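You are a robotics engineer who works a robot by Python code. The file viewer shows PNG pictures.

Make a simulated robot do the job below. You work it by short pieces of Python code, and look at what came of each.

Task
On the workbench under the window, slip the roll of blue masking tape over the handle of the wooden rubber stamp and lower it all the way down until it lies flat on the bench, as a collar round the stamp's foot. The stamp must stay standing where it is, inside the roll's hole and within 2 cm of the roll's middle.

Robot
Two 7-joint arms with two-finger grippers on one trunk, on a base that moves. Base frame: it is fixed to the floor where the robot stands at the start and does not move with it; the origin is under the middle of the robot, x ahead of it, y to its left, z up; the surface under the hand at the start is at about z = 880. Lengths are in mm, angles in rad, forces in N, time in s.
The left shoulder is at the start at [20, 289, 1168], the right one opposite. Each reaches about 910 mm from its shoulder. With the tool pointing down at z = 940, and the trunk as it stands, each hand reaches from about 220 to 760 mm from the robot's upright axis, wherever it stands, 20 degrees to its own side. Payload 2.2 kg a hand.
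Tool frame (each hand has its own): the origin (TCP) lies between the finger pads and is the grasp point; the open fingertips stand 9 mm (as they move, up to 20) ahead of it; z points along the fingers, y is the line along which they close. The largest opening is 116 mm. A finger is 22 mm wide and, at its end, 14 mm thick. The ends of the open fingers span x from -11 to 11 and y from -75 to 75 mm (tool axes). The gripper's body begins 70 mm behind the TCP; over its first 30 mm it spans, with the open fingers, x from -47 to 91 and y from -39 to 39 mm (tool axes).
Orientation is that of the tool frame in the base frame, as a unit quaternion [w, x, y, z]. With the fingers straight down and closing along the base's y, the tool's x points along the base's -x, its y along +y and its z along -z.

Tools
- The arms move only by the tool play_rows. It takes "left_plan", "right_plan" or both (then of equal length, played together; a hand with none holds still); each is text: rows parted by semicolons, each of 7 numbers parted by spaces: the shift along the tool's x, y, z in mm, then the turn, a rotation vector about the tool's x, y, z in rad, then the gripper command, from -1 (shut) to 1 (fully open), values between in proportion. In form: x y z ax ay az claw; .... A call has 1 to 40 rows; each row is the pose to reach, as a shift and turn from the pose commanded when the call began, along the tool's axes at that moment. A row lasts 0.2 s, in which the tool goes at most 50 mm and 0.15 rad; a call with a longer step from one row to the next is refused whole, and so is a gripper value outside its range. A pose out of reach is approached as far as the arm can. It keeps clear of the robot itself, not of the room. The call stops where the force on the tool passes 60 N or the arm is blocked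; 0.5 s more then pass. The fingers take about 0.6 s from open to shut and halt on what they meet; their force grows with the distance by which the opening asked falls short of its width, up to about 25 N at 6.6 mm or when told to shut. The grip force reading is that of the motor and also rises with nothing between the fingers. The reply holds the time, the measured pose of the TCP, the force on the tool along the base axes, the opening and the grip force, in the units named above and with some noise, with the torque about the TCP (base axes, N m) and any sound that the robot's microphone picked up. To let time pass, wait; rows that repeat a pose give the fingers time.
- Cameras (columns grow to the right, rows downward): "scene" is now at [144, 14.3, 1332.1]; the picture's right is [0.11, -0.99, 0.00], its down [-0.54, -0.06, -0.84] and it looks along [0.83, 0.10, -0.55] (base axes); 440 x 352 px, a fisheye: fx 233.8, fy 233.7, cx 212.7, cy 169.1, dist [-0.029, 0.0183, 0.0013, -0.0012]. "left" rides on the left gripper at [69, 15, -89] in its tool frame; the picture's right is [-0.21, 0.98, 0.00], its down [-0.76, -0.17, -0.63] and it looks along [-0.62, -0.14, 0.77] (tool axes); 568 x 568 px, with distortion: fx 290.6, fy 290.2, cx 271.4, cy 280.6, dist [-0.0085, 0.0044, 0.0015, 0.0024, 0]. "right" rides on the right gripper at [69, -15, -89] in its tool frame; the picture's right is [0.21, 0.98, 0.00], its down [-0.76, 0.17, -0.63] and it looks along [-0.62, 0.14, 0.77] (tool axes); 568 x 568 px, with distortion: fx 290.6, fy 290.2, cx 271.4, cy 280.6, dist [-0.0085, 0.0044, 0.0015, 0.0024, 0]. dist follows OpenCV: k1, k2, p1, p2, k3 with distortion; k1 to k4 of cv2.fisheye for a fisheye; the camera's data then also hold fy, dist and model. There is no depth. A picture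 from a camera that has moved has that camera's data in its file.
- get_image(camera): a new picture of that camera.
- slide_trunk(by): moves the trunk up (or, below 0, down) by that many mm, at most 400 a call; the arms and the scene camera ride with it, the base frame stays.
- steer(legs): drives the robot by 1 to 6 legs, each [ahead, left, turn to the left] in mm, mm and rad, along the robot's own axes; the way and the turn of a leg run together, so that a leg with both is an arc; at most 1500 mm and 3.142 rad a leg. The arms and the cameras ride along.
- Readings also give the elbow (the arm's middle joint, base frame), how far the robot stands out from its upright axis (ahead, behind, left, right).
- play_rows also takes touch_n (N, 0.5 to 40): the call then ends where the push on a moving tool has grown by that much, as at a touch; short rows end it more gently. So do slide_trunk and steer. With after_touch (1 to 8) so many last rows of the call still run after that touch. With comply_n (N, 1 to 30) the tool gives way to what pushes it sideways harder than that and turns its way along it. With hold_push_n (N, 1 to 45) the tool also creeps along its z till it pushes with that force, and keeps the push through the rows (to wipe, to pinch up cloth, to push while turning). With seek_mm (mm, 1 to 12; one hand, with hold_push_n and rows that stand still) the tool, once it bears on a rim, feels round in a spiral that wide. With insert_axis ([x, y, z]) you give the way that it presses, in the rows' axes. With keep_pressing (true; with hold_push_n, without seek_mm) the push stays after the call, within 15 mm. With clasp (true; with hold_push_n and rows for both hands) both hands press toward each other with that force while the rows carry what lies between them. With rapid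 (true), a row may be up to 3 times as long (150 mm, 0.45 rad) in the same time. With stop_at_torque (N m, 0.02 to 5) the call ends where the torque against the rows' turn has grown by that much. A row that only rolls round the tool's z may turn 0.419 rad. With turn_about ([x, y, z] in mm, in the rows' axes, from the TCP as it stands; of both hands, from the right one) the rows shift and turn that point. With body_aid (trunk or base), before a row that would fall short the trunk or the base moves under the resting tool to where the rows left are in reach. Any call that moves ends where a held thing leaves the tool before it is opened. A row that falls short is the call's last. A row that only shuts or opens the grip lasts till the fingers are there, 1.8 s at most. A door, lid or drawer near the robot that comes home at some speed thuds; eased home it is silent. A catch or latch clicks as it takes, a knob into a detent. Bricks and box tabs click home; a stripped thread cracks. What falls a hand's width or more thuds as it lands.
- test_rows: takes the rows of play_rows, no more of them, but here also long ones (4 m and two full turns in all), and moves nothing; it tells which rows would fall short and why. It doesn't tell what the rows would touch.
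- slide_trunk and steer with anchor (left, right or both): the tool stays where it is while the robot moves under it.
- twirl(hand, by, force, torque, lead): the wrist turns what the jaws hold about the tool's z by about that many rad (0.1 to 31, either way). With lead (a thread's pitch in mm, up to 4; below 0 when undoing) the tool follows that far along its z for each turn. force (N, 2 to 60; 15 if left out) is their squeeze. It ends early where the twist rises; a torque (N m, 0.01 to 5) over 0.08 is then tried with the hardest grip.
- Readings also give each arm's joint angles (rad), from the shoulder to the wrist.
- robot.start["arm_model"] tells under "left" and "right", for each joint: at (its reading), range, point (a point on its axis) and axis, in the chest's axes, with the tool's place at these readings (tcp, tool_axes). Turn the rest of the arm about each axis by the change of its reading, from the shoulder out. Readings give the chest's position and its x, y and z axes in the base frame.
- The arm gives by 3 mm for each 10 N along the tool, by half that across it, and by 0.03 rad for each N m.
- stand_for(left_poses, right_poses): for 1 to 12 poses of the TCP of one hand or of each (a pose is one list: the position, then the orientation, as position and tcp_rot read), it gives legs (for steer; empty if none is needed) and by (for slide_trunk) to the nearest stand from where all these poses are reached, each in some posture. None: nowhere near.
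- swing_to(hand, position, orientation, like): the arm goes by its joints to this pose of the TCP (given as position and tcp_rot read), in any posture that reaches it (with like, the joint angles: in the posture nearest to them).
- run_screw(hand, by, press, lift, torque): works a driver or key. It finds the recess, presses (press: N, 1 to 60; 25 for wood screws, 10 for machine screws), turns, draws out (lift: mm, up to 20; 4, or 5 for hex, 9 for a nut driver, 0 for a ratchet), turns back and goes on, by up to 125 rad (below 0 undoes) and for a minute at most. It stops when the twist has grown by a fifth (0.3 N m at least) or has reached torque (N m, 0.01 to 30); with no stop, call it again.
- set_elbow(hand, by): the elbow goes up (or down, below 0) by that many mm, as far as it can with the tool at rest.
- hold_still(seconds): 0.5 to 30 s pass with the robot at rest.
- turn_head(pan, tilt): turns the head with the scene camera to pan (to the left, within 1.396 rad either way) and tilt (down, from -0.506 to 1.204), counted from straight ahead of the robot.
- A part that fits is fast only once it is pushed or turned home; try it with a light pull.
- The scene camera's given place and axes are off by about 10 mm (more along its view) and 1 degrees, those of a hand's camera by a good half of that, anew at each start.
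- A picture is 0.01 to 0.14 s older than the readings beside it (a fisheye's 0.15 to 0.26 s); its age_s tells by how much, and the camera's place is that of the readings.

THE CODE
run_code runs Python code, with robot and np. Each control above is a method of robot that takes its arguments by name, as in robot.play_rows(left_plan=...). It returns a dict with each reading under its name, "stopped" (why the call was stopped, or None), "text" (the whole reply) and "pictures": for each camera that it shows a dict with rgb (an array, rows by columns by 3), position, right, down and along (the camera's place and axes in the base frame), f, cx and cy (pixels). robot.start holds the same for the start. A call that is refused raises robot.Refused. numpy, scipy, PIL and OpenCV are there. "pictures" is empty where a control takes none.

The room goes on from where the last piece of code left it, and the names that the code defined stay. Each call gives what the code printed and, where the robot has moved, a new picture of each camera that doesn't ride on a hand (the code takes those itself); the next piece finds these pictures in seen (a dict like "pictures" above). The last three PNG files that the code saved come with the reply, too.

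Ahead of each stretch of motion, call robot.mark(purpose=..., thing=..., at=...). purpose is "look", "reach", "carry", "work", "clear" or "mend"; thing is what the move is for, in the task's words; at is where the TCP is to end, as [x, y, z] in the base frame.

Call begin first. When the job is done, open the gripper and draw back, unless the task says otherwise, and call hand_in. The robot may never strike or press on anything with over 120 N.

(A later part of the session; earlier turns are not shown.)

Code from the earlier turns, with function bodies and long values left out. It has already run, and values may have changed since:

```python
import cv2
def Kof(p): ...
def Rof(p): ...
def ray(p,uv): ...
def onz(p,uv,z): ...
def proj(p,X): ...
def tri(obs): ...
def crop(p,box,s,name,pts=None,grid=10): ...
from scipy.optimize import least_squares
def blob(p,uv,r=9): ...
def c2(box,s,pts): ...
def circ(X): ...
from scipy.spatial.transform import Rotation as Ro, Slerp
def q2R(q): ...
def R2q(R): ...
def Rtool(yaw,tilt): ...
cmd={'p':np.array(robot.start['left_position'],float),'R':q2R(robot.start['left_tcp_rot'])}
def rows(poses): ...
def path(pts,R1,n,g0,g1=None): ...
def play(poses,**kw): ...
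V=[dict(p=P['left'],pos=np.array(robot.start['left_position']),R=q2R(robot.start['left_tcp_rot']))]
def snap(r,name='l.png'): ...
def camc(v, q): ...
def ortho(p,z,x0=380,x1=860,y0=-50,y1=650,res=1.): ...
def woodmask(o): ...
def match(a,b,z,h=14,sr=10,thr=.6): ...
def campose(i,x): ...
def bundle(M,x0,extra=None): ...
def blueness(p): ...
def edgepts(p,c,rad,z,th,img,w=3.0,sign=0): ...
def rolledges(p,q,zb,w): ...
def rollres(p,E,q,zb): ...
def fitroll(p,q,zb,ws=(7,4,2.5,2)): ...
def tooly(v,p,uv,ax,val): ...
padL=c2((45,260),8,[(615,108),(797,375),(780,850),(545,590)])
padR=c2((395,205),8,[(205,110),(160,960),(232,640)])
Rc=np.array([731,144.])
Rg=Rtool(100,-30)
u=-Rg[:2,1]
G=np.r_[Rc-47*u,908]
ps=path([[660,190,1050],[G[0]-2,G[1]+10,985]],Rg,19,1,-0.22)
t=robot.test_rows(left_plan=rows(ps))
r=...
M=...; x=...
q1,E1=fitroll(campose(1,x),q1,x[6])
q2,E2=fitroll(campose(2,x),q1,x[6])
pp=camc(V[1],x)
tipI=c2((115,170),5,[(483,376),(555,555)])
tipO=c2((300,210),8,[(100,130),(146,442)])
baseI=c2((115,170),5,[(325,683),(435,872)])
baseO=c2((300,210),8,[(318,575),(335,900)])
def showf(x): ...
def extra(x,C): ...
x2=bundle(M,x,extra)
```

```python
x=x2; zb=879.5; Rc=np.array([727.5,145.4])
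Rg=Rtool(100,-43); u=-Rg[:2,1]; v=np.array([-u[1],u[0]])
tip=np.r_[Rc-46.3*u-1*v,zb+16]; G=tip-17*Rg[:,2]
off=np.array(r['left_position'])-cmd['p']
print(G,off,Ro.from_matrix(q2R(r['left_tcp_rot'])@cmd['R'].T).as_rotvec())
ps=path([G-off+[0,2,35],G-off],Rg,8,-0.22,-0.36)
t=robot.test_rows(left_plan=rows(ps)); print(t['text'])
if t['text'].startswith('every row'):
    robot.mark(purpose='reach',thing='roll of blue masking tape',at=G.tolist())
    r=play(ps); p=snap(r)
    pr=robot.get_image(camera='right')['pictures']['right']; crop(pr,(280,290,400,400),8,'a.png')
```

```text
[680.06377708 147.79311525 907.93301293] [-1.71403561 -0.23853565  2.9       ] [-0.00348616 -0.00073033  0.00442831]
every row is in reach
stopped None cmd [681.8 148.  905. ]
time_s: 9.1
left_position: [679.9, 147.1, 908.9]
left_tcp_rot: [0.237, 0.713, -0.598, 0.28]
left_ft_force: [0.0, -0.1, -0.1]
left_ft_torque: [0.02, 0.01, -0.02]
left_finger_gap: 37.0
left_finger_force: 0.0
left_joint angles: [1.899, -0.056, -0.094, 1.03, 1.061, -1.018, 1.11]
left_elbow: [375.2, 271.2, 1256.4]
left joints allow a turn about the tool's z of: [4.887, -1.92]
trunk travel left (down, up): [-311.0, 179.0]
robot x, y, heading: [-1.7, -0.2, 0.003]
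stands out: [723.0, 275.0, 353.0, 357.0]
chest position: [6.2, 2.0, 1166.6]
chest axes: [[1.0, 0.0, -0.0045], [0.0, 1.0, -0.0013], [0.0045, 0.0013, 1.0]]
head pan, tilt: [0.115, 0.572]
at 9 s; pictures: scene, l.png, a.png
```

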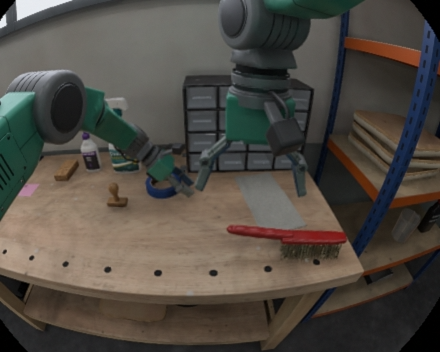

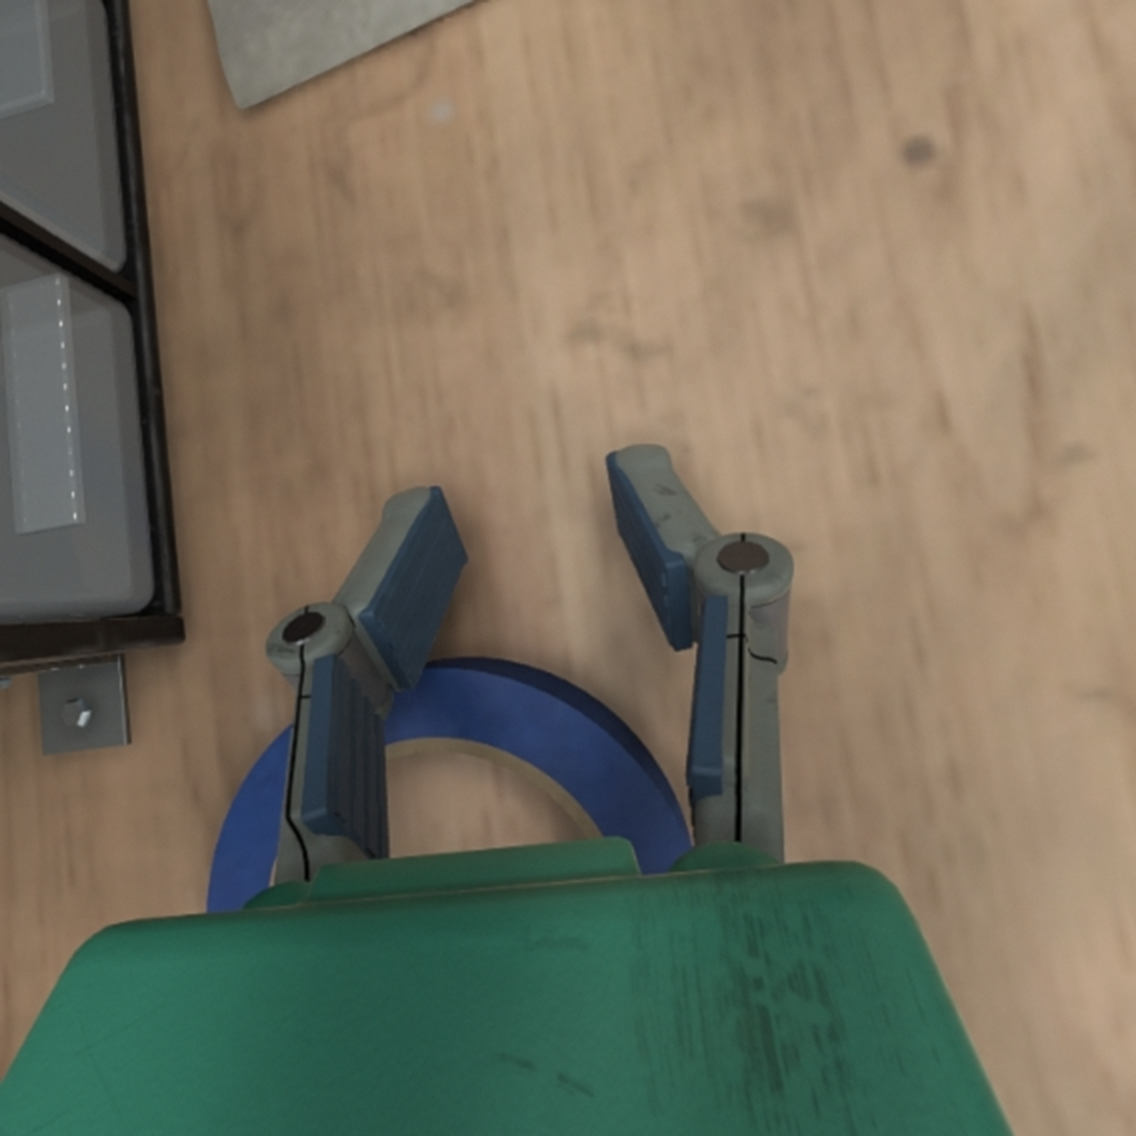

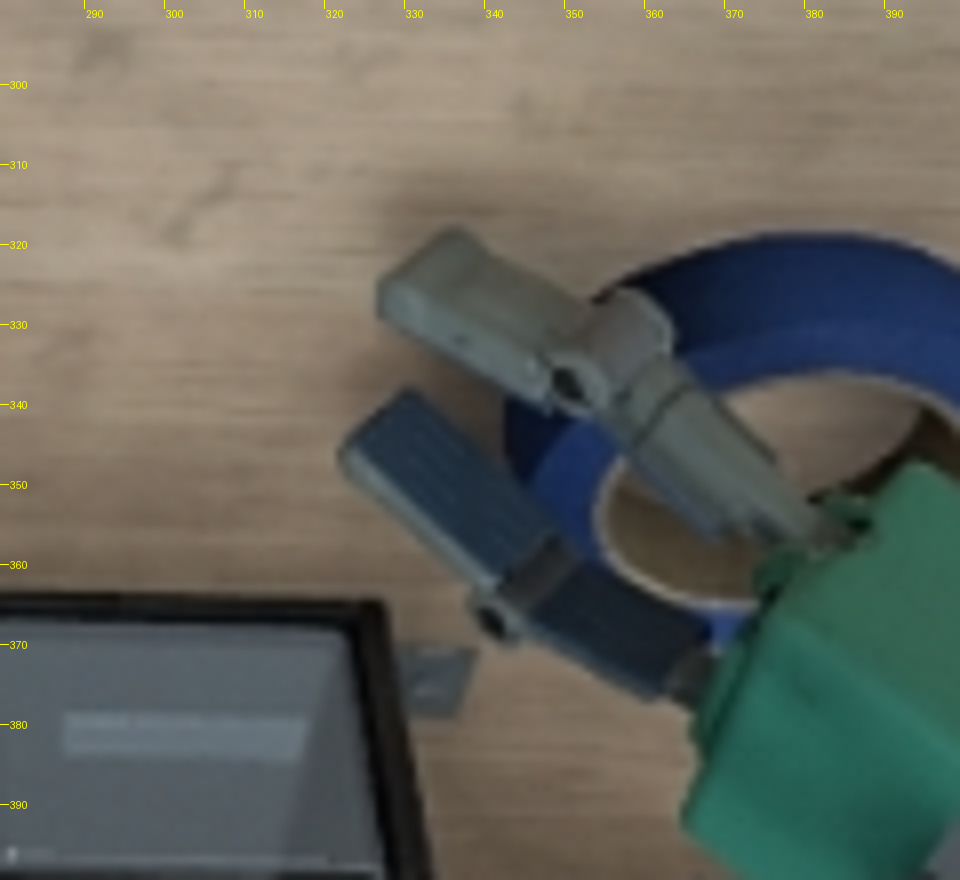

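```python
print(r['text'])
x=np.r_[x,np.zeros(6)]
for i in (1,2): M[i,3]=match(campose(i,x),campose(3,x),x[6],sr=8)
print([len(m[0]) for m in M.values()]); x=bundle(M,x,extra); print(x[7:].reshape(-1,6).round(4))
C3=campose(3,x)
pn=robot.get_image(camera='left')['pictures']['left']; print('diff',np.abs(pn['rgb'].astype(float)-C3['rgb']).mean())
o=np.array([(210,890),(222,835),(250,775),(285,732),(440,667),(490,668),(550,690),(610,735),(660,800)])/2-.5
print(circ(onz(C3,o,x[6]+24.9)))
X=onz(C3,o,x[6]+24.9); s=least_squares(lambda c:np.hypot(*(X[:,:2]-c).T)-55.9,[700,230]); print(s.x,s.fun.round(1))
q3=np.r_[s.x,55.9,24.9,41.2,37.7]
for w in (4,2.5,2):
    E3=rolledges(C3,q3,x[6],w); E3={k:e[e[:,1]<412] for k,e in E3.items()}
    s=least_squares(lambda c:rollres(C3,E3,np.r_[c,q3[2:]],x[6]),q3[:2],loss='cauchy',f_scale=.3); q3[:2]=s.x
print(q3,np.median(np.abs(s.fun)))
th=np.linspace(0,2*np.pi,120)
ring=lambda c,rad,z:np.c_[c[0]+rad*np.cos(th),c[1]+rad*np.sin(th),np.full(len(th),z)]
crop(C3,(90,230,420,470),3,'a.png',pts=np.vstack([proj(C3,ring(q3,rr,x[6]+24.9)) for rr in(55.9,41.2)]),grid=20)
pr=robot.get_image(camera='right')['pictures']['right']; crop(pr,(290,270,470,420),6,'b.png')
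ps_=robot.get_image(camera='scene')['pictures']['scene']; crop(ps_,(70,110,240,230),6,'c.png')
```

```text
time_s: 9.1
left_position: [679.9, 147.1, 908.9]
left_tcp_rot: [0.237, 0.713, -0.598, 0.28]
left_ft_force: [0.0, -0.1, -0.1]
left_ft_torque: [0.02, 0.01, -0.02]
left_finger_gap: 37.0
left_finger_force: 0.0
left_joint angles: [1.899, -0.056, -0.094, 1.03, 1.061, -1.018, 1.11]
left_elbow: [375.2, 271.2, 1256.4]
right_position: [400.5, -13.7, 1132.7]
right_tcp_rot: [-0.001, 0.0, 1.0, 0.0]
right_ft_force: [-0.1, -1.2, -0.1]
right_ft_torque: [-0.01, 0.02, 0.02]
right_finger_gap: 114.3
right_finger_force: 0.1
right_joint angles: [2.861, -0.26, 0.557, 1.752, 0.073, -1.014, 0.567]
right_elbow: [140.2, -178.7, 1493.9]
left joints allow a turn about the tool's z of: [4.887, -1.92]
trunk travel left (down, up): [-311.0, 179.0]
robot x, y, heading: [-1.7, -0.2, 0.003]
stands out: [723.0, 275.0, 353.0, 357.0]
chest position: [6.2, 2.0, 1166.6]
chest axes: [[1.0, 0.0, -0.0045], [0.0, 1.0, -0.0013], [0.0045, 0.0013, 1.0]]
head pan, tilt: [0.115, 0.572]
[421, 179, 116, 67, 69]
x [ 3.300000e-03  7.000000e-03  1.300000e-03  3.560100e+00  4.869900e+00
 -8.892800e+00  8.817248e+02] sd [9.0000e-04 9.0000e-04 1.9000e-03 4.2880e-01 6.5680e-01 1.2199e+00
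 1.2206e+00] rms 0.35
[[-6.000e-04 -4.000e-04  1.200e-03  7.973e-01 -3.569e-01 -3.390e-02]
 [ 9.000e-04 -0.000e+00  1.300e-03 -9.812e-01  4.779e-01 -2.799e-01]
 [-1.000e-03 -9.000e-04 -9.000e-04 -2.417e-01 -1.118e-01  1.050e+00]
 [ 6.000e-04 -1.100e-03 -5.000e-04  4.256e-01 -9.200e-03 -7.368e-01]]
diff 9.425291774118891
(array([698.4, 227.5,  54.4]), np.float64(0.46))
[697.81093793 229.38351334] [-0.3 -0.4 -0.3 -0.3  0.2  1.   0.6 -0.4 -1.5]
[698.37972328 229.59298367  55.9         24.9         41.2
  37.7       ] 0.09113804494126754
at 9 s; pictures: a.png, b.png, c.png
```

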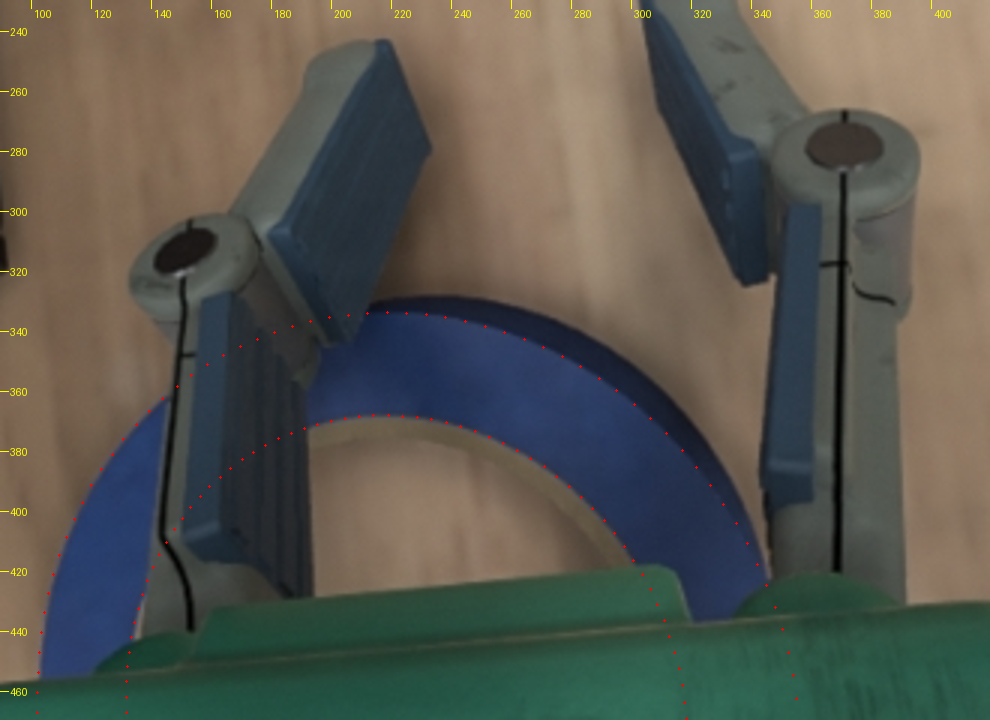

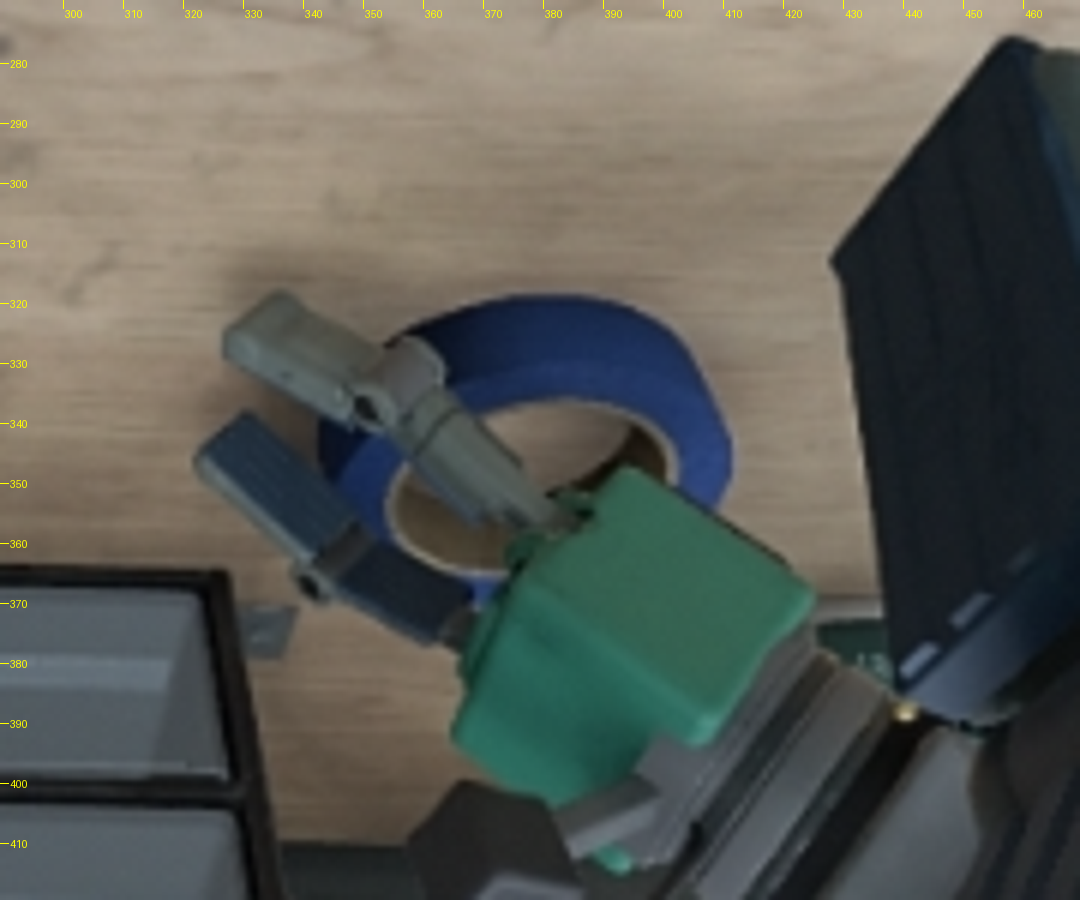

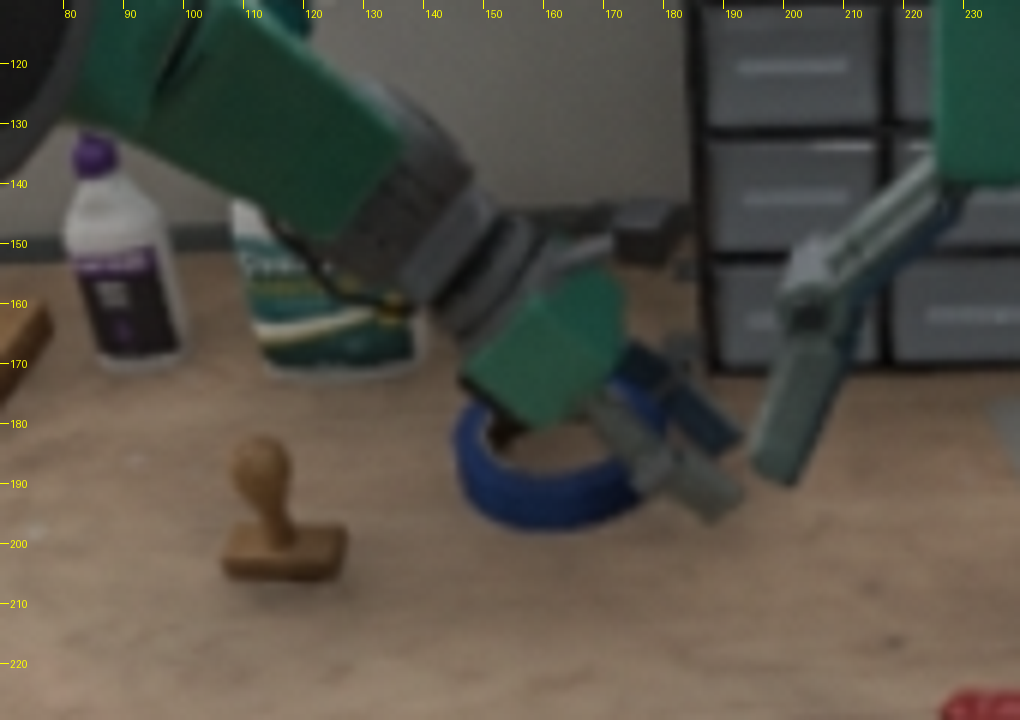

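```python
zb=881.3; Rc=q3[:2].copy()
C0,C1=campose(0,x),campose(1,x)
K,_=tri([(C0,(216.5,236.7)),(C1,(322,135.8))]); print('knob',K)
ko=c2((268,70),10,[(347,680),(742,650),(530,887),(400,830),(680,800),(690,490)]); print('knob r',[round(float(np.linalg.norm(np.cross(K-C1['position'],d))),1) for d in ray(C1,ko)])
f1=c2((268,70),10,[(92,385),(790,150),(825,485),(172,698)]); f0=c2((185,190),13,[(183,400),(678,205),(783,428)])
for i in range(3): print(tri([(C0,f0[i]),(C1,f1[i])]))
F=onz(C1,f1,zb+16); print(F.round(1),F.mean(0),np.linalg.norm(F-np.roll(F,1,0),axis=1), np.degrees(np.arctan2(*(F[1]-F[0]+F[2]-F[3])[[1,0]])))
Sc=K[:2].copy()
def handpts(gap):
    piv=np.array([23,-76.]); a=np.arcsin((22.7-gap/2)/93)
    polys=[np.array([(22.7,17),(35.5,18.5),(39,-18),(46.7,-22),(46.7,-28),(32,-78),(18,-72),(27.7,-22)])]
    out=[]
    for pl in polys:
        e=np.vstack([np.linspace(pl[i],pl[(i+1)%len(pl)],25) for i in range(len(pl))])-piv
        e=np.c_[e[:,0]*np.cos(a)-e[:,1]*np.sin(a),e[:,0]*np.sin(a)+e[:,1]*np.cos(a)]+piv
        for xx in np.linspace(-11.5,11.5,9):
            for s_ in (1,-1): out.append(np.c_[np.full(len(e),xx),s_*e[:,0],e[:,1]])
    fing=np.vstack(out)
    g=np.mgrid[-47:48:4.7,-39:40:3.9,-115:-69:5].reshape(3,-1).T
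    cyl=np.vstack([np.c_[rr*np.cos(th),rr*np.sin(th),np.full(len(th),z)] for z,rr in [(z,48) for z in range(-165,-114,5)]+[(z,62) for z in range(-260,-165,5)]])
    return fing,np.vstack([g,cyl])
def dstamp(W):
    d=W-np.r_[Sc,zb]; rr=np.hypot(d[:,0],d[:,1]); a=np.radians(10)
    l=np.c_[d[:,0]*np.cos(a)+d[:,1]*np.sin(a),-d[:,0]*np.sin(a)+d[:,1]*np.cos(a),d[:,2]-9]
    foot=np.linalg.norm(np.maximum(np.abs(l)-[14.5,30.3,9],0),axis=1)
    hd=np.min([np.hypot(rr,d[:,2]-h)-r_ for h,r_ in((61.6,15),(55,13.3),(48,11),(40,8.5),(30,8),(20,8.5))],0)
    return round(foot.min(),1),round(hd.min(),1)
def droll(W,c):
    rr=np.hypot(W[:,0]-c[0],W[:,1]-c[1]); return round(np.hypot(np.maximum(np.abs(rr-46.8)-9.1,0),np.maximum(W[:,2]-zb-24.9,0)).min(),1)
def grasp(c,yaw,tilt=-43,rad=46.3):
    R=Rtool(yaw,tilt); u=-R[:2,1]; v=np.array([-u[1],u[0]])
    return np.r_[c-rad*u-1*v,zb+15.5]-17*R[:,2],R
off=np.array(r['left_position'])-cmd['p']
G,Rg=grasp(Rc,132); print(G)
ps=path([cmd['p']+[0,-3,70],G-off+[0,0,70],G-off],Rg,12,-0.36,-0.40)
for p_,R_,g_ in ps:
    f_,b_=handpts((g_+1)*58); f_=f_@R_.T+p_+off; b_=b_@R_.T+p_+off
    print((p_+off).round(0),'roll',droll(f_,Rc),droll(b_,Rc),'stamp',dstamp(b_))
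print(robot.test_rows(left_plan=rows(ps))['text'])
for yaw in (100,110,120,130):
    S,Rs=grasp(Sc,yaw)
    print(yaw,[dstamp(handpts(g)[0]@Rs.T+S) for g in (19,30)],dstamp(handpts(19)[1]@Rs.T+S))
```

```text
knob [597.34299378 346.49240395 943.08039939]
knob r [15.6, 15.2, 16.6, 16.3, 15.2, 15.6]
(array([589.24395206, 313.78849606, 896.22773304]), [0.42701787157862336, 0.4270178715784345])
(array([580.57670661, 374.61245781, 893.65001127]), [0.24924026203241614, 0.24924026203259006])
(array([607.89446492, 378.97309133, 895.72988046]), [0.008333383138323965, 0.008333383138242051])
[[588.4 313.7 897.3]
 [579.6 373.9 897.3]
 [607.2 378.6 897.3]
 [616.9 317.8 897.3]] [598.03136383 345.99582171 897.3       ] [28.7747889  60.7970385  28.01112589 61.5638327 ] 98.67355133838345
[656.88336687 206.48509216 909.23301293]
[680. 147. 913.] roll 9.0 26.0 stamp (np.float64(94.8), np.float64(64.2))
[680. 147. 921.] roll 13.3 33.7 stamp (np.float64(100.4), np.float64(68.4))
[679. 149. 932.] roll 18.5 44.5 stamp (np.float64(107.2), np.float64(74.5))
[677. 153. 944.] roll 22.8 57.2 stamp (np.float64(113.0), np.float64(81.7))
[674. 162. 956.] roll 28.6 69.1 stamp (np.float64(114.1), np.float64(87.9))
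[668. 176. 962.] roll 33.6 74.5 stamp (np.float64(106.8), np.float64(85.0))
[663. 190. 956.] roll 29.3 69.8 stamp (np.float64(92.5), np.float64(70.1))
[660. 199. 944.] roll 18.8 61.7 stamp (np.float64(76.4), np.float64(53.9))
[658. 204. 932.] roll 9.2 54.0 stamp (np.float64(62.2), np.float64(40.5))
[657. 206. 921.] roll 7.9 48.3 stamp (np.float64(51.4), np.float64(30.6))
[657. 206. 913.] roll 5.5 44.0 stamp (np.float64(44.5), np.float64(24.9))
[657. 206. 909.] roll 3.4 41.6 stamp (np.float64(41.2), np.float64(22.6))
every row is in reach
100 [(np.float64(5.6), np.float64(4.5)), (np.float64(1.2), np.float64(3.8))] (np.float64(63.9), np.float64(38.2))
110 [(np.float64(8.1), np.float64(4.5)), (np.float64(2.7), np.float64(3.8))] (np.float64(62.5), np.float64(38.2))
120 [(np.float64(5.6), np.float64(4.5)), (np.float64(0.7), np.float64(3.8))] (np.float64(61.8), np.float64(38.2))
130 [(np.float64(2.7), np.float64(4.5)), (np.float64(0.0), np.float64(3.8))] (np.float64(62.4), np.float64(38.2))
at 9 s; pictures: scene
```

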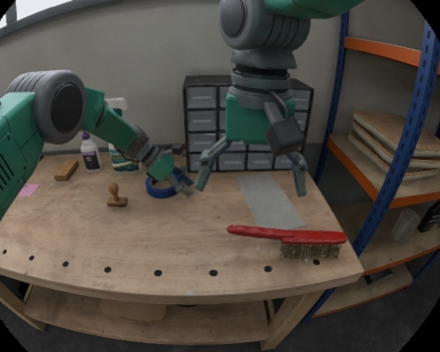

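```python
Sc=np.array([597.7,346.3])
def grasp(c,yaw,tilt=-47,rad=46.1):
    R=Rtool(yaw,tilt); u=-R[:2,1]; v=np.array([-u[1],u[0]])
    return np.r_[c-rad*u-2.5*v,zb+15.5]-17*R[:,2],R
S,Rs=grasp(Sc,108); print([dstamp(handpts(g)[0]@Rs.T+S) for g in (19,28)],dstamp(handpts(19)[1]@Rs.T+S))
G,Rg=grasp(Rc,138); print(G)
ps=path([cmd['p']+[0,-3,58],G-off+[0,0,58],G-off],Rg,12,-0.36,-0.42)
cl=[]
for p_,R_,g_ in ps:
    f_,b_=handpts((g_+1)*58); f_=f_@R_.T+p_+off; b_=b_@R_.T+p_+off
    cl.append((droll(f_,Rc),droll(b_,Rc),min(dstamp(b_))))
cl=np.array(cl); print(cl.T)
t=robot.test_rows(left_plan=rows(ps))['text']; print(t)
if t.startswith('every') and cl[:,0].min()>2 and cl[:,2].min()>15:
    robot.mark(purpose='mend',thing='roll of blue masking tape',at=G.tolist())
    r=play(ps); p=snap(r)
    pr=robot.get_image(camera='right')['pictures']['right']; crop(pr,(320,270,470,400),7,'a.png')
```

```text
[(np.float64(7.2), np.float64(5.5)), (np.float64(3.7), np.float64(5.0))] (np.float64(60.1), np.float64(39.2))
[660.15113517 201.98049018 908.39397212]
[[ 8.5 11.9 16.  19.  21.3 24.5 21.  12.8  7.   7.3  5.   2.9]
 [25.2 31.5 40.2 50.4 59.2 62.3 58.2 52.2 46.8 43.  39.9 38.1]
 [63.  65.6 69.3 73.5 76.2 74.7 61.4 45.7 33.5 26.6 24.2 23.9]]
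every row is in reach
stopped None cmd [662.  202.9 904.5]
time_s: 12.0
left_position: [663.3, 201.4, 910.0]
left_tcp_rot: [0.142, 0.855, -0.328, 0.375]
left_ft_force: [0.2, -0.5, -0.2]
left_ft_torque: [0.05, -0.01, -0.01]
left_finger_gap: 33.9
left_finger_force: 0.1
left_joint angles: [2.105, 0.119, 0.091, 1.58, 1.752, -0.438, 0.675]
left_elbow: [348.6, 328.2, 1324.5]
left joints allow a turn about the tool's z of: [3.84, -2.269]
trunk travel left (down, up): [-311.0, 179.0]
robot x, y, heading: [-1.7, -0.2, 0.003]
stands out: [699.0, 275.0, 388.0, 357.0]
chest position: [4.5, 1.5, 1166.2]
chest axes: [[1.0, 0.0, -0.0041], [0.0, 1.0, -0.0016], [0.0041, 0.0016, 1.0]]
head pan, tilt: [0.115, 0.572]
at 12 s; pictures: scene, l.png, a.png
```

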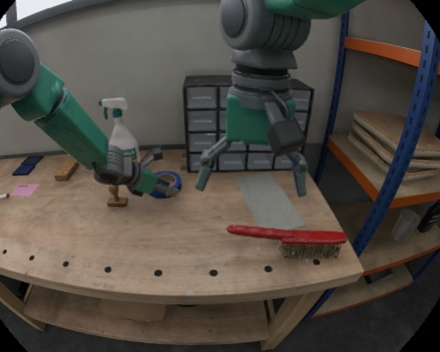

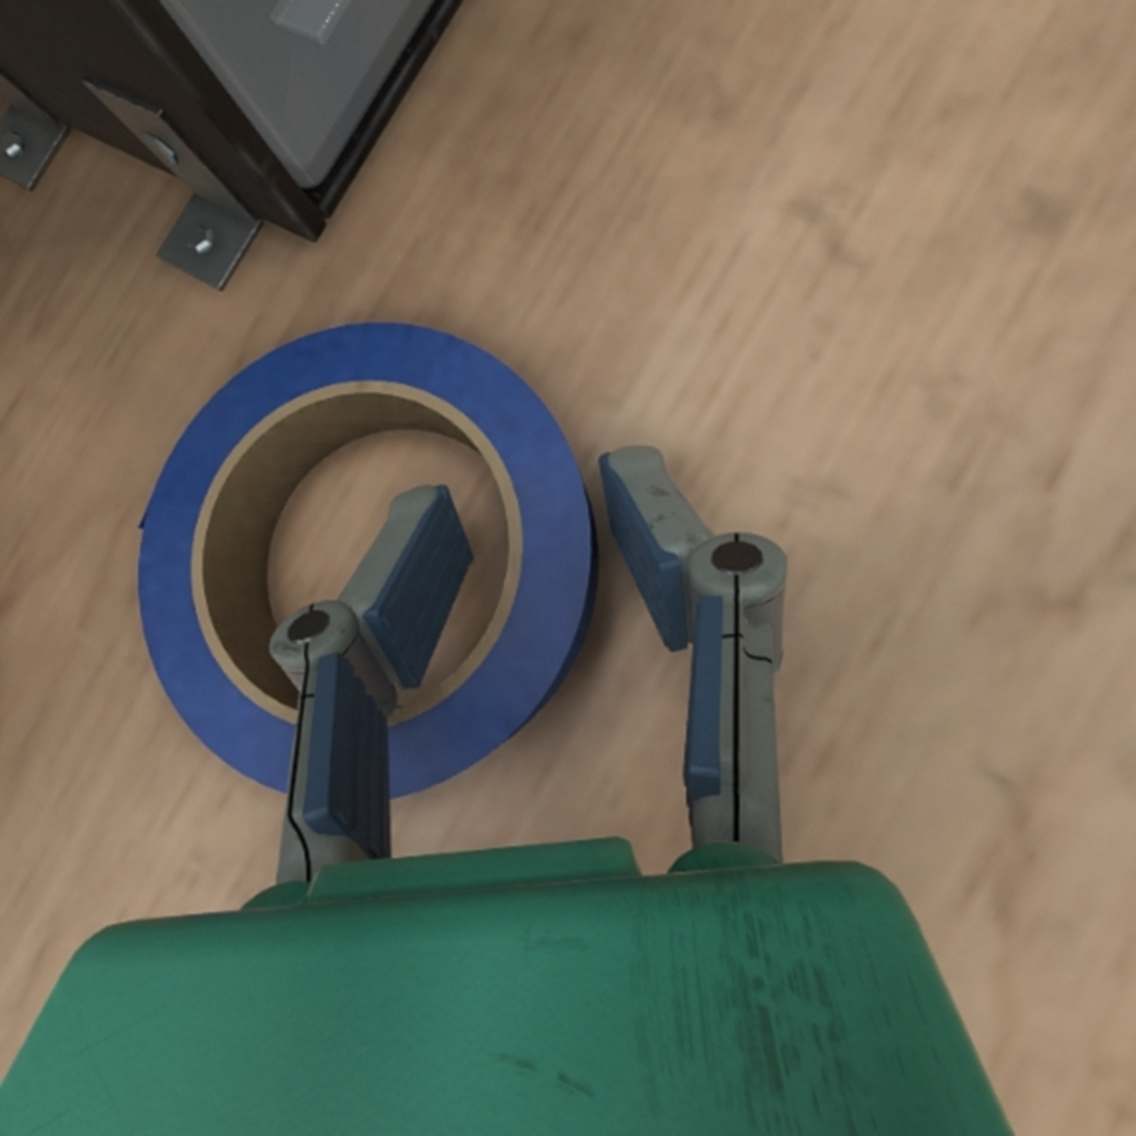

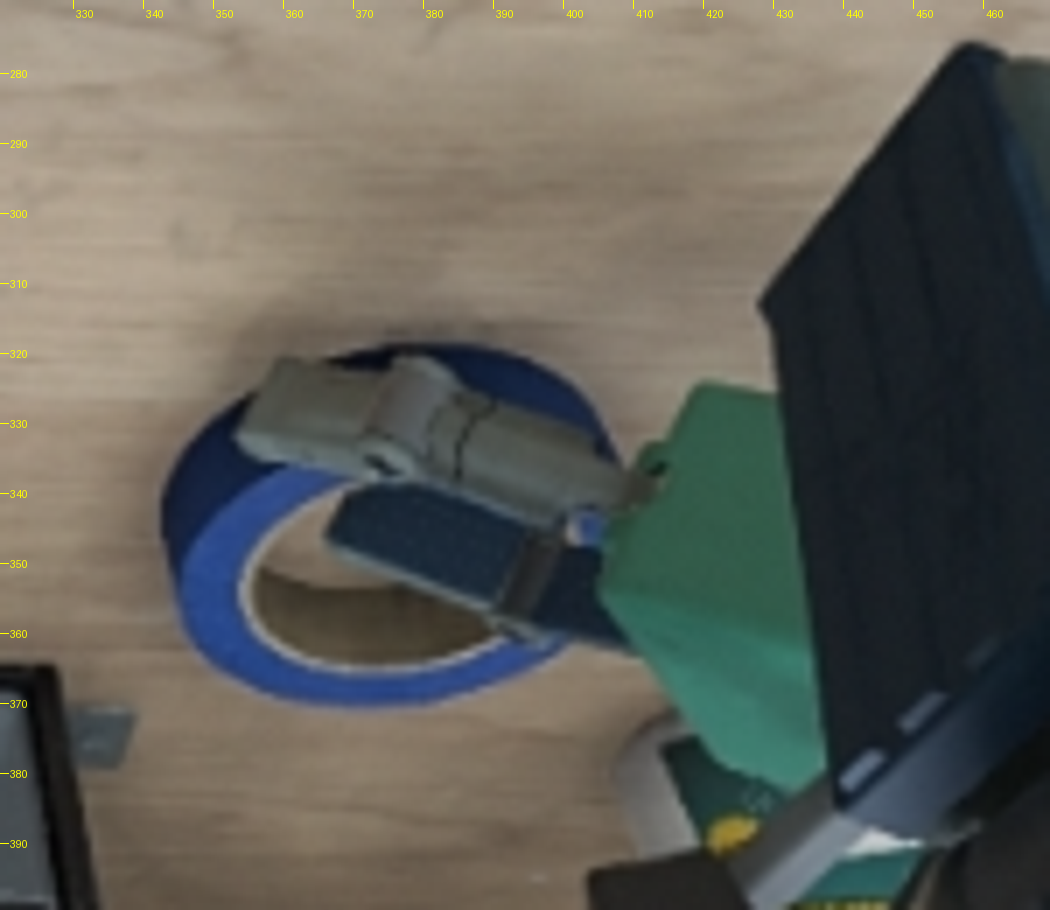

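```python
def toolcam(v):
    p=camc(v,x); R=v['R']; Mx=R.T@Rof(p); p['right'],p['down'],p['along']=Mx.T; p['position']=R.T@(p['position']-v['pos']); return p
TC=[toolcam(v) for v in V]
TCp=np.mean([t['position'] for t in TC],0); TCR=Ro.from_matrix([Rof(t) for t in TC]).mean().as_matrix(); print(TCp)
from matplotlib.path import Path as MP
occl=[MP(np.array([(385,490),(470,470),(520,550),(450,690),(420,720),(410,900),(260,900),(262,620),(330,590)])/2),MP(np.array([(555,440),(670,430),(800,540),(800,900),(660,900),(620,660),(565,540)])/2)]
def rollcam(rgb,Rr,tr):
    # camera in the roll's frame; Rr,tr: roll (bottom centre) in the tool's frame
    p=dict(V[0]['p']); p['rgb']=rgb; Mx=Rr.T@TCR; p['right'],p['down'],p['along']=Mx.T; p['position']=Rr.T@(TCp-tr); return p
dims=np.array([0,0,55.9,24.9,41.1,38.0])
def fitheld(rgb,Rr,tr,ws=(8,5,3,2),rot=True):
    for w in ws:
        p=rollcam(rgb,Rr,tr); Rch=rgb[...,0].astype(float); al=np.linspace(0,2*np.pi,120,endpoint=False)
        az=np.arctan2(p['position'][1],p['position'][0]); far=az+np.linspace(1.5,2*np.pi-1.5,60)
        Es=[(edgepts(p,dims,55.9,24.9,far,-blueness(p),w,1),55.9,24.9),(edgepts(p,dims,41.1,24.9,al,blueness(p),w,1),41.1,24.9),
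            (edgepts(p,dims,38,24.9,far,Rch,min(w,3),1),38,24.9),(edgepts(p,dims,38,0,far,Rch,w,-1),38,0)]
        Es=[(e[~(occl[0].contains_points(e)|occl[1].contains_points(e))&(e[:,1]<415)],a,b) for e,a,b in Es]
        def f(d):
            pp=rollcam(rgb,Rr@Ro.from_rotvec([d[0],d[1],0]).as_matrix(),tr+d[2:])
            return np.concatenate([np.hypot(*onz(pp,e,z)[:,:2].T)-a for e,a,z in Es if len(e)]+[d[:2]*(.1 if rot else 1e4)])
        s=least_squares(f,np.zeros(5),loss='soft_l1',f_scale=.2,x_scale=[.01,.01,1,1,1]); Rr=Rr@Ro.from_rotvec([s.x[0],s.x[1],0]).as_matrix(); tr=tr+s.x[2:]
    print('fit',np.median(np.abs(s.fun)).round(3),[len(e[0]) for e in Es])
    return Rr,tr,np.vstack([e[0] for e in Es])
def report(v,Rr,tr):
    c=v['pos']+v['R']@tr; n=v['R']@Rr[:,2]; u=-v['R'][:2,1]; w=np.array([-u[1],u[0]]); tipc=v['pos']+17*v['R'][:,2]-c
    print('roll bottom centre',c.round(1),'axis lean deg (u,v)',np.degrees([n[:2]@u,n[:2]@w]).round(2),'tip rel (u,v,h)',np.round([tipc[:2]@u,tipc[:2]@w,tipc[2]],1)); return c,n
v4=V[4]; Rr,tr,pts=fitheld(v4['p']['rgb'],v4['R'].T,v4['R'].T@(np.r_[Rc,zb]-v4['pos'])); report(v4,Rr,tr)
Rr0,tr0=Rr,tr
crop(v4['p'],(55,150,330,425),4,'a.png',pts=pts,grid=20)
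```

```text
[ 72.57939369  20.17557647 -97.13776778]
Traceback (most recent call last):
  File "code16", line 6, in <module>
    from matplotlib.path import Path as MP
ModuleNotFoundError: No module named 'matplotlib'
at 12 s; pictures: none, as the robot has not moved
```

```python
occ=np.zeros((568,568),np.uint8)
for pl in ([(385,490),(450,475),(485,550),(430,695),(405,720),(400,900),(260,900),(262,620),(330,590)],[(575,440),(670,430),(800,540),(800,900),(660,900),(630,660),(580,540)]):
    cv2.fillPoly(occ,[(np.array(pl)/2).astype(np.int32)],1)
occ[415:]=1
def rollcam(rgb,Rr,tr):
    p=dict(V[0]['p']); p['rgb']=rgb; Mx=Rr.T@TCR; p['right'],p['down'],p['along']=Mx.T; p['position']=Rr.T@(TCp-tr); return p
dims=np.array([0,0,55.9,24.9,41.1,38.0])
def fitheld(rgb,Rr,tr,ws=(8,5,3,2),rot=True):
    for w in ws:
        p=rollcam(rgb,Rr,tr); Rch=rgb[...,0].astype(float); al=np.linspace(0,2*np.pi,120,endpoint=False)
        az=np.arctan2(p['position'][1],p['position'][0]); far=az+np.linspace(1.2,2*np.pi-1.2,70)
        Es=[(edgepts(p,dims,55.9,24.9,far,-blueness(p),w,1),55.9,24.9),(edgepts(p,dims,41.1,24.9,al,blueness(p),w,1),41.1,24.9),
            (edgepts(p,dims,38,24.9,far,Rch,min(w,3),1),38,24.9),(edgepts(p,dims,38,0,far,Rch,w,-1),38,0)]
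        Es=[(e[occ[e[:,1].astype(int),e[:,0].astype(int)]==0],a,b) for e,a,b in Es]
        def f(d):
            pp=rollcam(rgb,Rr@Ro.from_rotvec([d[0],d[1],0]).as_matrix(),tr+d[2:])
            return np.concatenate([np.hypot(*onz(pp,e,z)[:,:2].T)-a for e,a,z in Es if len(e)]+[d[:2]*(.1 if rot else 1e4)])
        s=least_squares(f,np.zeros(5),loss='soft_l1',f_scale=.2,x_scale=[.01,.01,1,1,1]); Rr=Rr@Ro.from_rotvec([s.x[0],s.x[1],0]).as_matrix(); tr=tr+s.x[2:]
    print('fit',np.median(np.abs(s.fun)).round(3),[len(e[0]) for e in Es])
    return Rr,tr,np.vstack([e[0] for e in Es])
def report(v,Rr,tr):
    c=v['pos']+v['R']@tr; n=v['R']@Rr[:,2]; u=-v['R'][:2,1]; w=np.array([-u[1],u[0]]); tipc=v['pos']+17*v['R'][:,2]-c
    print('roll bottom centre',c.round(1),'axis lean deg (u,v)',np.degrees([n[:2]@u,n[:2]@w]).round(2),'tip rel (u,v,h)',np.round([tipc[:2]@u,tipc[:2]@w,tipc[2]],1)); return c,n
v4=V[4]; Rr,tr,pts=fitheld(v4['p']['rgb'],v4['R'].T,v4['R'].T@(np.r_[Rc,zb]-v4['pos'])); report(v4,Rr,tr)
Rr0,tr0=Rr,tr
crop(v4['p'],(55,150,330,425),4,'a.png',pts=pts,grid=20)
```

```text
fit 0.043 [62, 103, 59, 47]
roll bottom centre [697.2 227.4 881.2] axis lean deg (u,v) [0.04 0.02] tip rel (u,v,h) [-42.   -4.6  17.2]
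at 12 s; pictures: a.png
```

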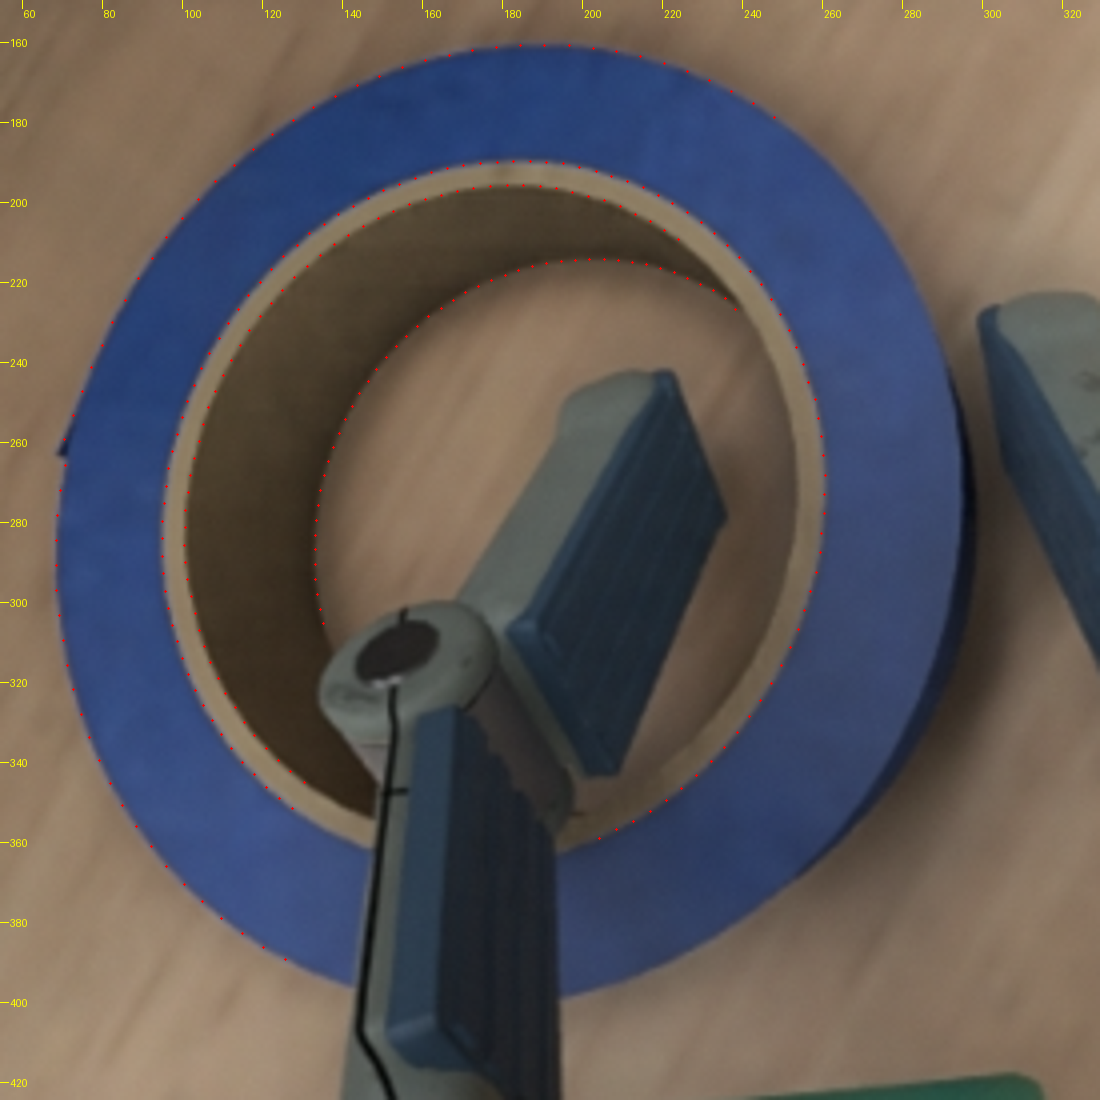

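```python
u=np.r_[-Rg[:2,1],0]; v=np.array([-u[1],u[0],0]); d=-3.6*u+1.3*v+[0,0,-1.2]
robot.mark(purpose='reach',thing='roll of blue masking tape',at=(np.array(r['left_position'])+d).tolist())
p0=cmd['p'].copy()
r=play([(p0+.7*d,Rg,-0.52),(p0+d,Rg,-0.64),(p0+d,Rg,-1)]); p=snap(r)
Rr,tr,pts=fitheld(p['rgb'],Rr0,tr0-Rg.T@d,ws=(12,8,5,3,2)); report(V[-1],Rr,tr)
crop(p,(55,150,400,425),3,'a.png',pts=pts,grid=20)
```

```text
stopped None cmd [658.7 201.1 903.3]
time_s: 13.2
left_position: [657.8, 201.3, 906.6]
left_tcp_rot: [0.143, 0.856, -0.326, 0.375]
left_ft_force: [1.4, 0.5, 2.5]
left_ft_torque: [0.0, 0.03, -0.01]
left_finger_gap: 15.1
left_finger_force: 24.1
left_joint angles: [2.107, 0.122, 0.093, 1.593, 1.773, -0.442, 0.653]
left_elbow: [346.5, 330.9, 1324.4]
left joints allow a turn about the tool's z of: [3.665, -3.84]
trunk travel left (down, up): [-311.0, 179.0]
robot x, y, heading: [-1.7, -0.2, 0.003]
stands out: [688.0, 275.0, 389.0, 357.0]
chest position: [4.3, 1.4, 1166.2]
chest axes: [[1.0, 0.0, -0.0039], [0.0, 1.0, -0.0016], [0.0039, 0.0016, 1.0]]
head pan, tilt: [0.115, 0.572]
fit 0.05 [63, 103, 62, 50]
roll bottom centre [693.5 230.8 881.2] axis lean deg (u,v) [-1.46  0.15] tip rel (u,v,h) [-45.8  -5.4  13.8]
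at 13 s; pictures: scene, l.png, a.png
```

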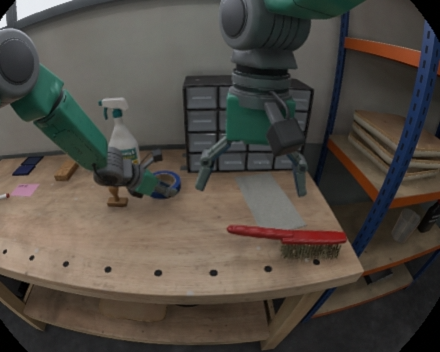

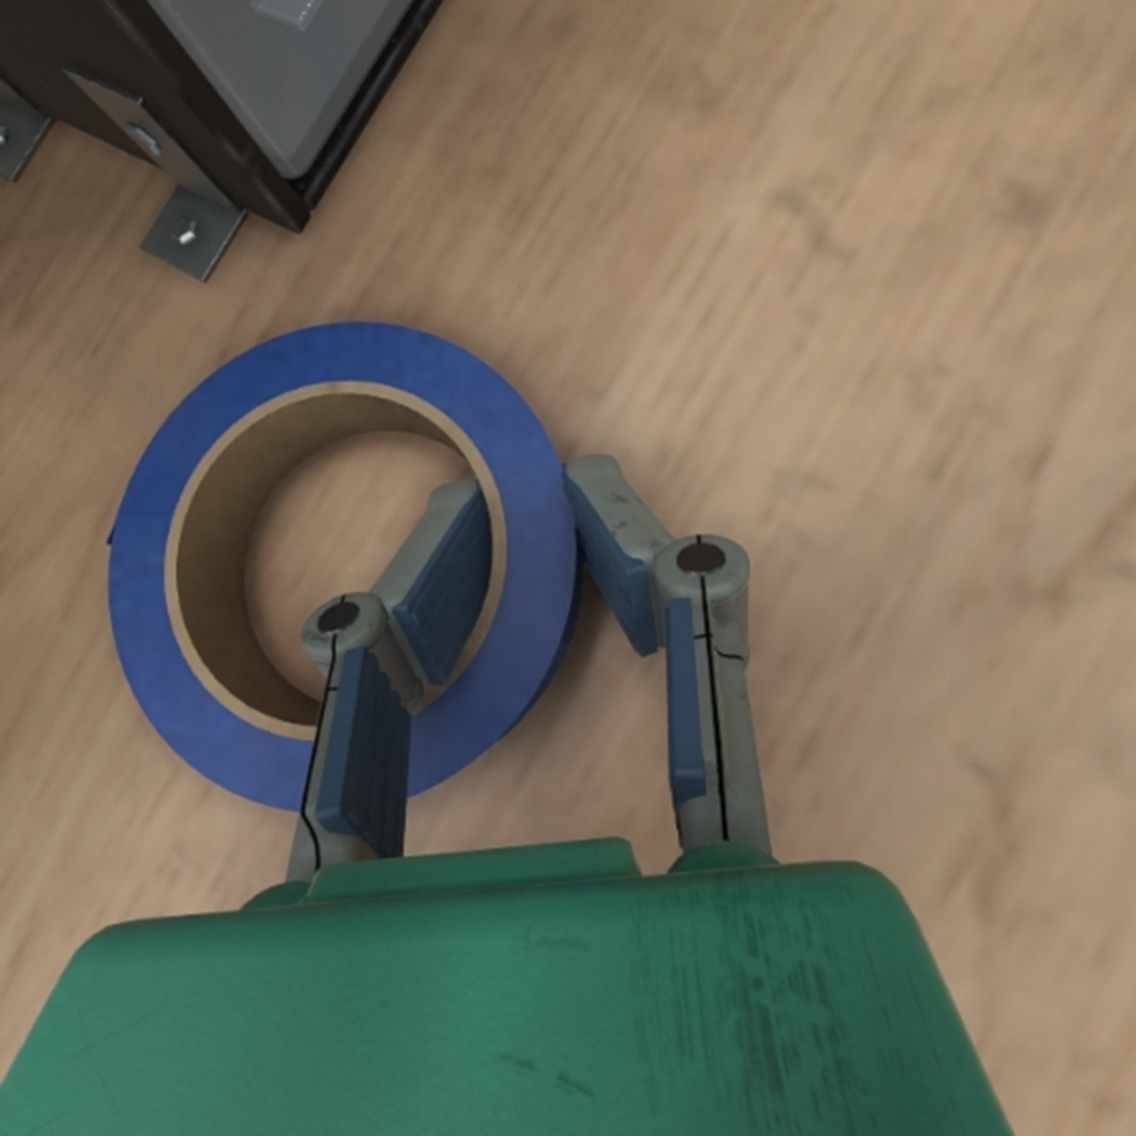

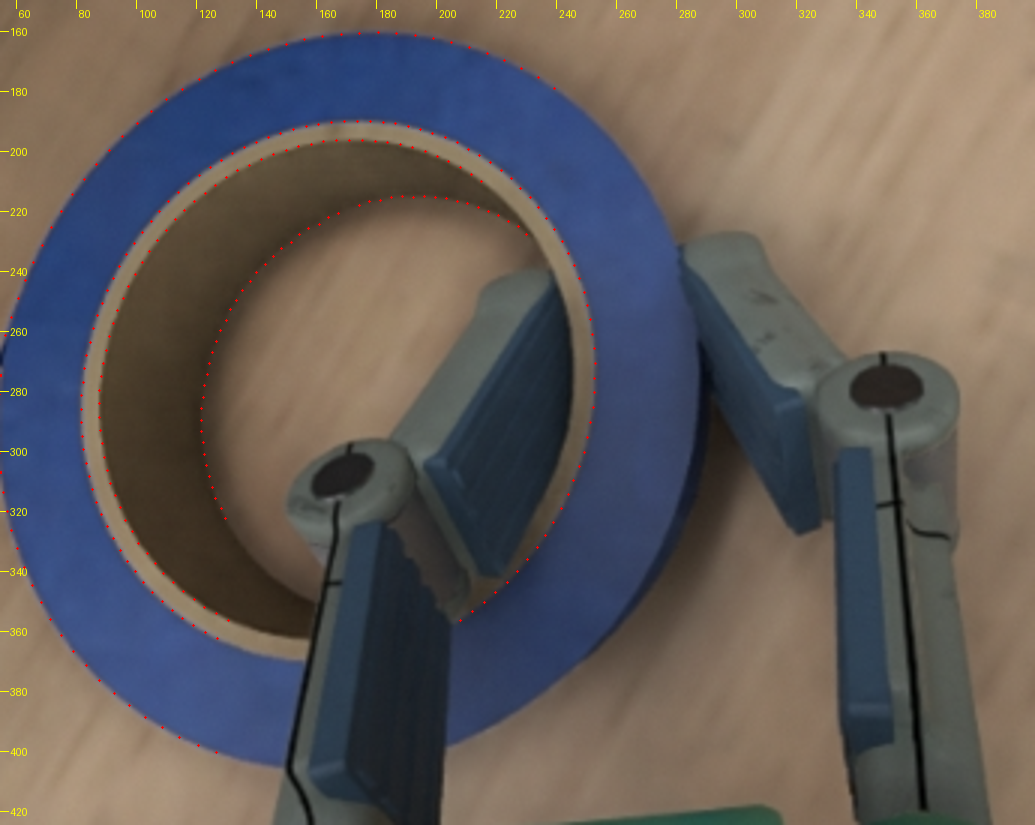

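```python
def placepose(c,z,yaw,Rr,tr,k=1.):
    R=Rtool(yaw,-47); n=R@Rr[:,2]; ax=np.cross(n,[0,0,1]); R=Ro.from_rotvec(k*ax).as_matrix()@R
    return np.r_[c,z]-R@tr,R
S,Rs=placepose(Sc,zb,108,Rr,tr); print(S,[dstamp(handpts(g)[0]@Rs.T+S) for g in (16,26)])
off=np.array(r['left_position'])-cmd['p']; off[2]-=.7
H=S+[0,0,96]
ps=path([cmd['p']+[0,0,125],cmd['p']+[-15,20,135],H-off+[10,-14,22],H-off],Rs,15,-1)
rp=np.vstack([ring([0,0],rr,0) for rr in (38,47,56)])@Rr.T+tr
cl=[]
for p_,R_,g_ in ps:
    f_,b_=handpts(16); cl.append([min(dstamp(w@R_.T+p_+off)) for w in (f_,b_,rp)]+[p_[2]])
cl=np.array(cl); print(cl.T.round(0))
t=robot.test_rows(left_plan=rows(ps))['text']; print(t)
if t.startswith('every') and cl[:,:3].min()>15:
    robot.mark(purpose='carry',thing='roll of blue masking tape',at=S.tolist())
    r=play(ps); p=snap(r)
    Rr,tr,pts=fitheld(p['rgb'],Rr,tr,ws=(12,8,5,3,2)); report(V[-1],Rr,tr)
    crop(p,(45,150,320,425),4,'a.png',pts=pts,grid=20)
```

```text
[552.63489822 339.01528156 907.83729568] [(np.float64(6.9), np.float64(3.5)), (np.float64(3.1), np.float64(2.8))]
[[  71.   74.   78.   86.   96.  106.  108.   99.   84.   69.   55.   45.
    38.   34.   31.]
 [  25.   28.   36.   47.   60.   71.   78.   80.   81.   84.   89.   94.
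    98.  101.  101.]
 [  61.   62.   64.   70.   79.   77.   70.   59.   48.   41.   37.   35.
    35.   36.   36.]
 [ 909.  920.  934.  952.  973.  995. 1012. 1021. 1023. 1022. 1019. 1015.
  1010. 1005. 1001.]]
every row is in reach
stopped None cmd [ 553.5  338.8 1001.3]
time_s: 16.7
left_position: [555.4, 338.0, 1002.6]
left_tcp_rot: [0.243, 0.746, -0.533, 0.317]
left_ft_force: [0.0, 0.7, -1.0]
left_ft_torque: [0.0, 0.01, -0.01]
left_finger_gap: 15.1
left_finger_force: 25.1
left_joint angles: [2.36, 0.293, -0.243, 1.642, 0.97, -1.031, 0.843]
left_elbow: [283.7, 399.6, 1394.1]
left joints allow a turn about the tool's z of: [5.061, -2.269]
trunk travel left (down, up): [-311.0, 179.0]
robot x, y, heading: [-1.7, -0.2, 0.003]
stands out: [589.0, 275.0, 546.0, 356.0]
chest position: [4.1, 2.6, 1167.0]
chest axes: [[1.0, 0.0, -0.004], [0.0, 1.0, -0.0026], [0.004, 0.0026, 1.0]]
head pan, tilt: [0.115, 0.572]
fit 0.04 [63, 103, 62, 51]
roll bottom centre [600.6 345.6 976. ] axis lean deg (u,v) [-0.24 -0.01] tip rel (u,v,h) [-45.5  -5.5  15. ]
at 17 s; pictures: scene, l.png, a.png
```

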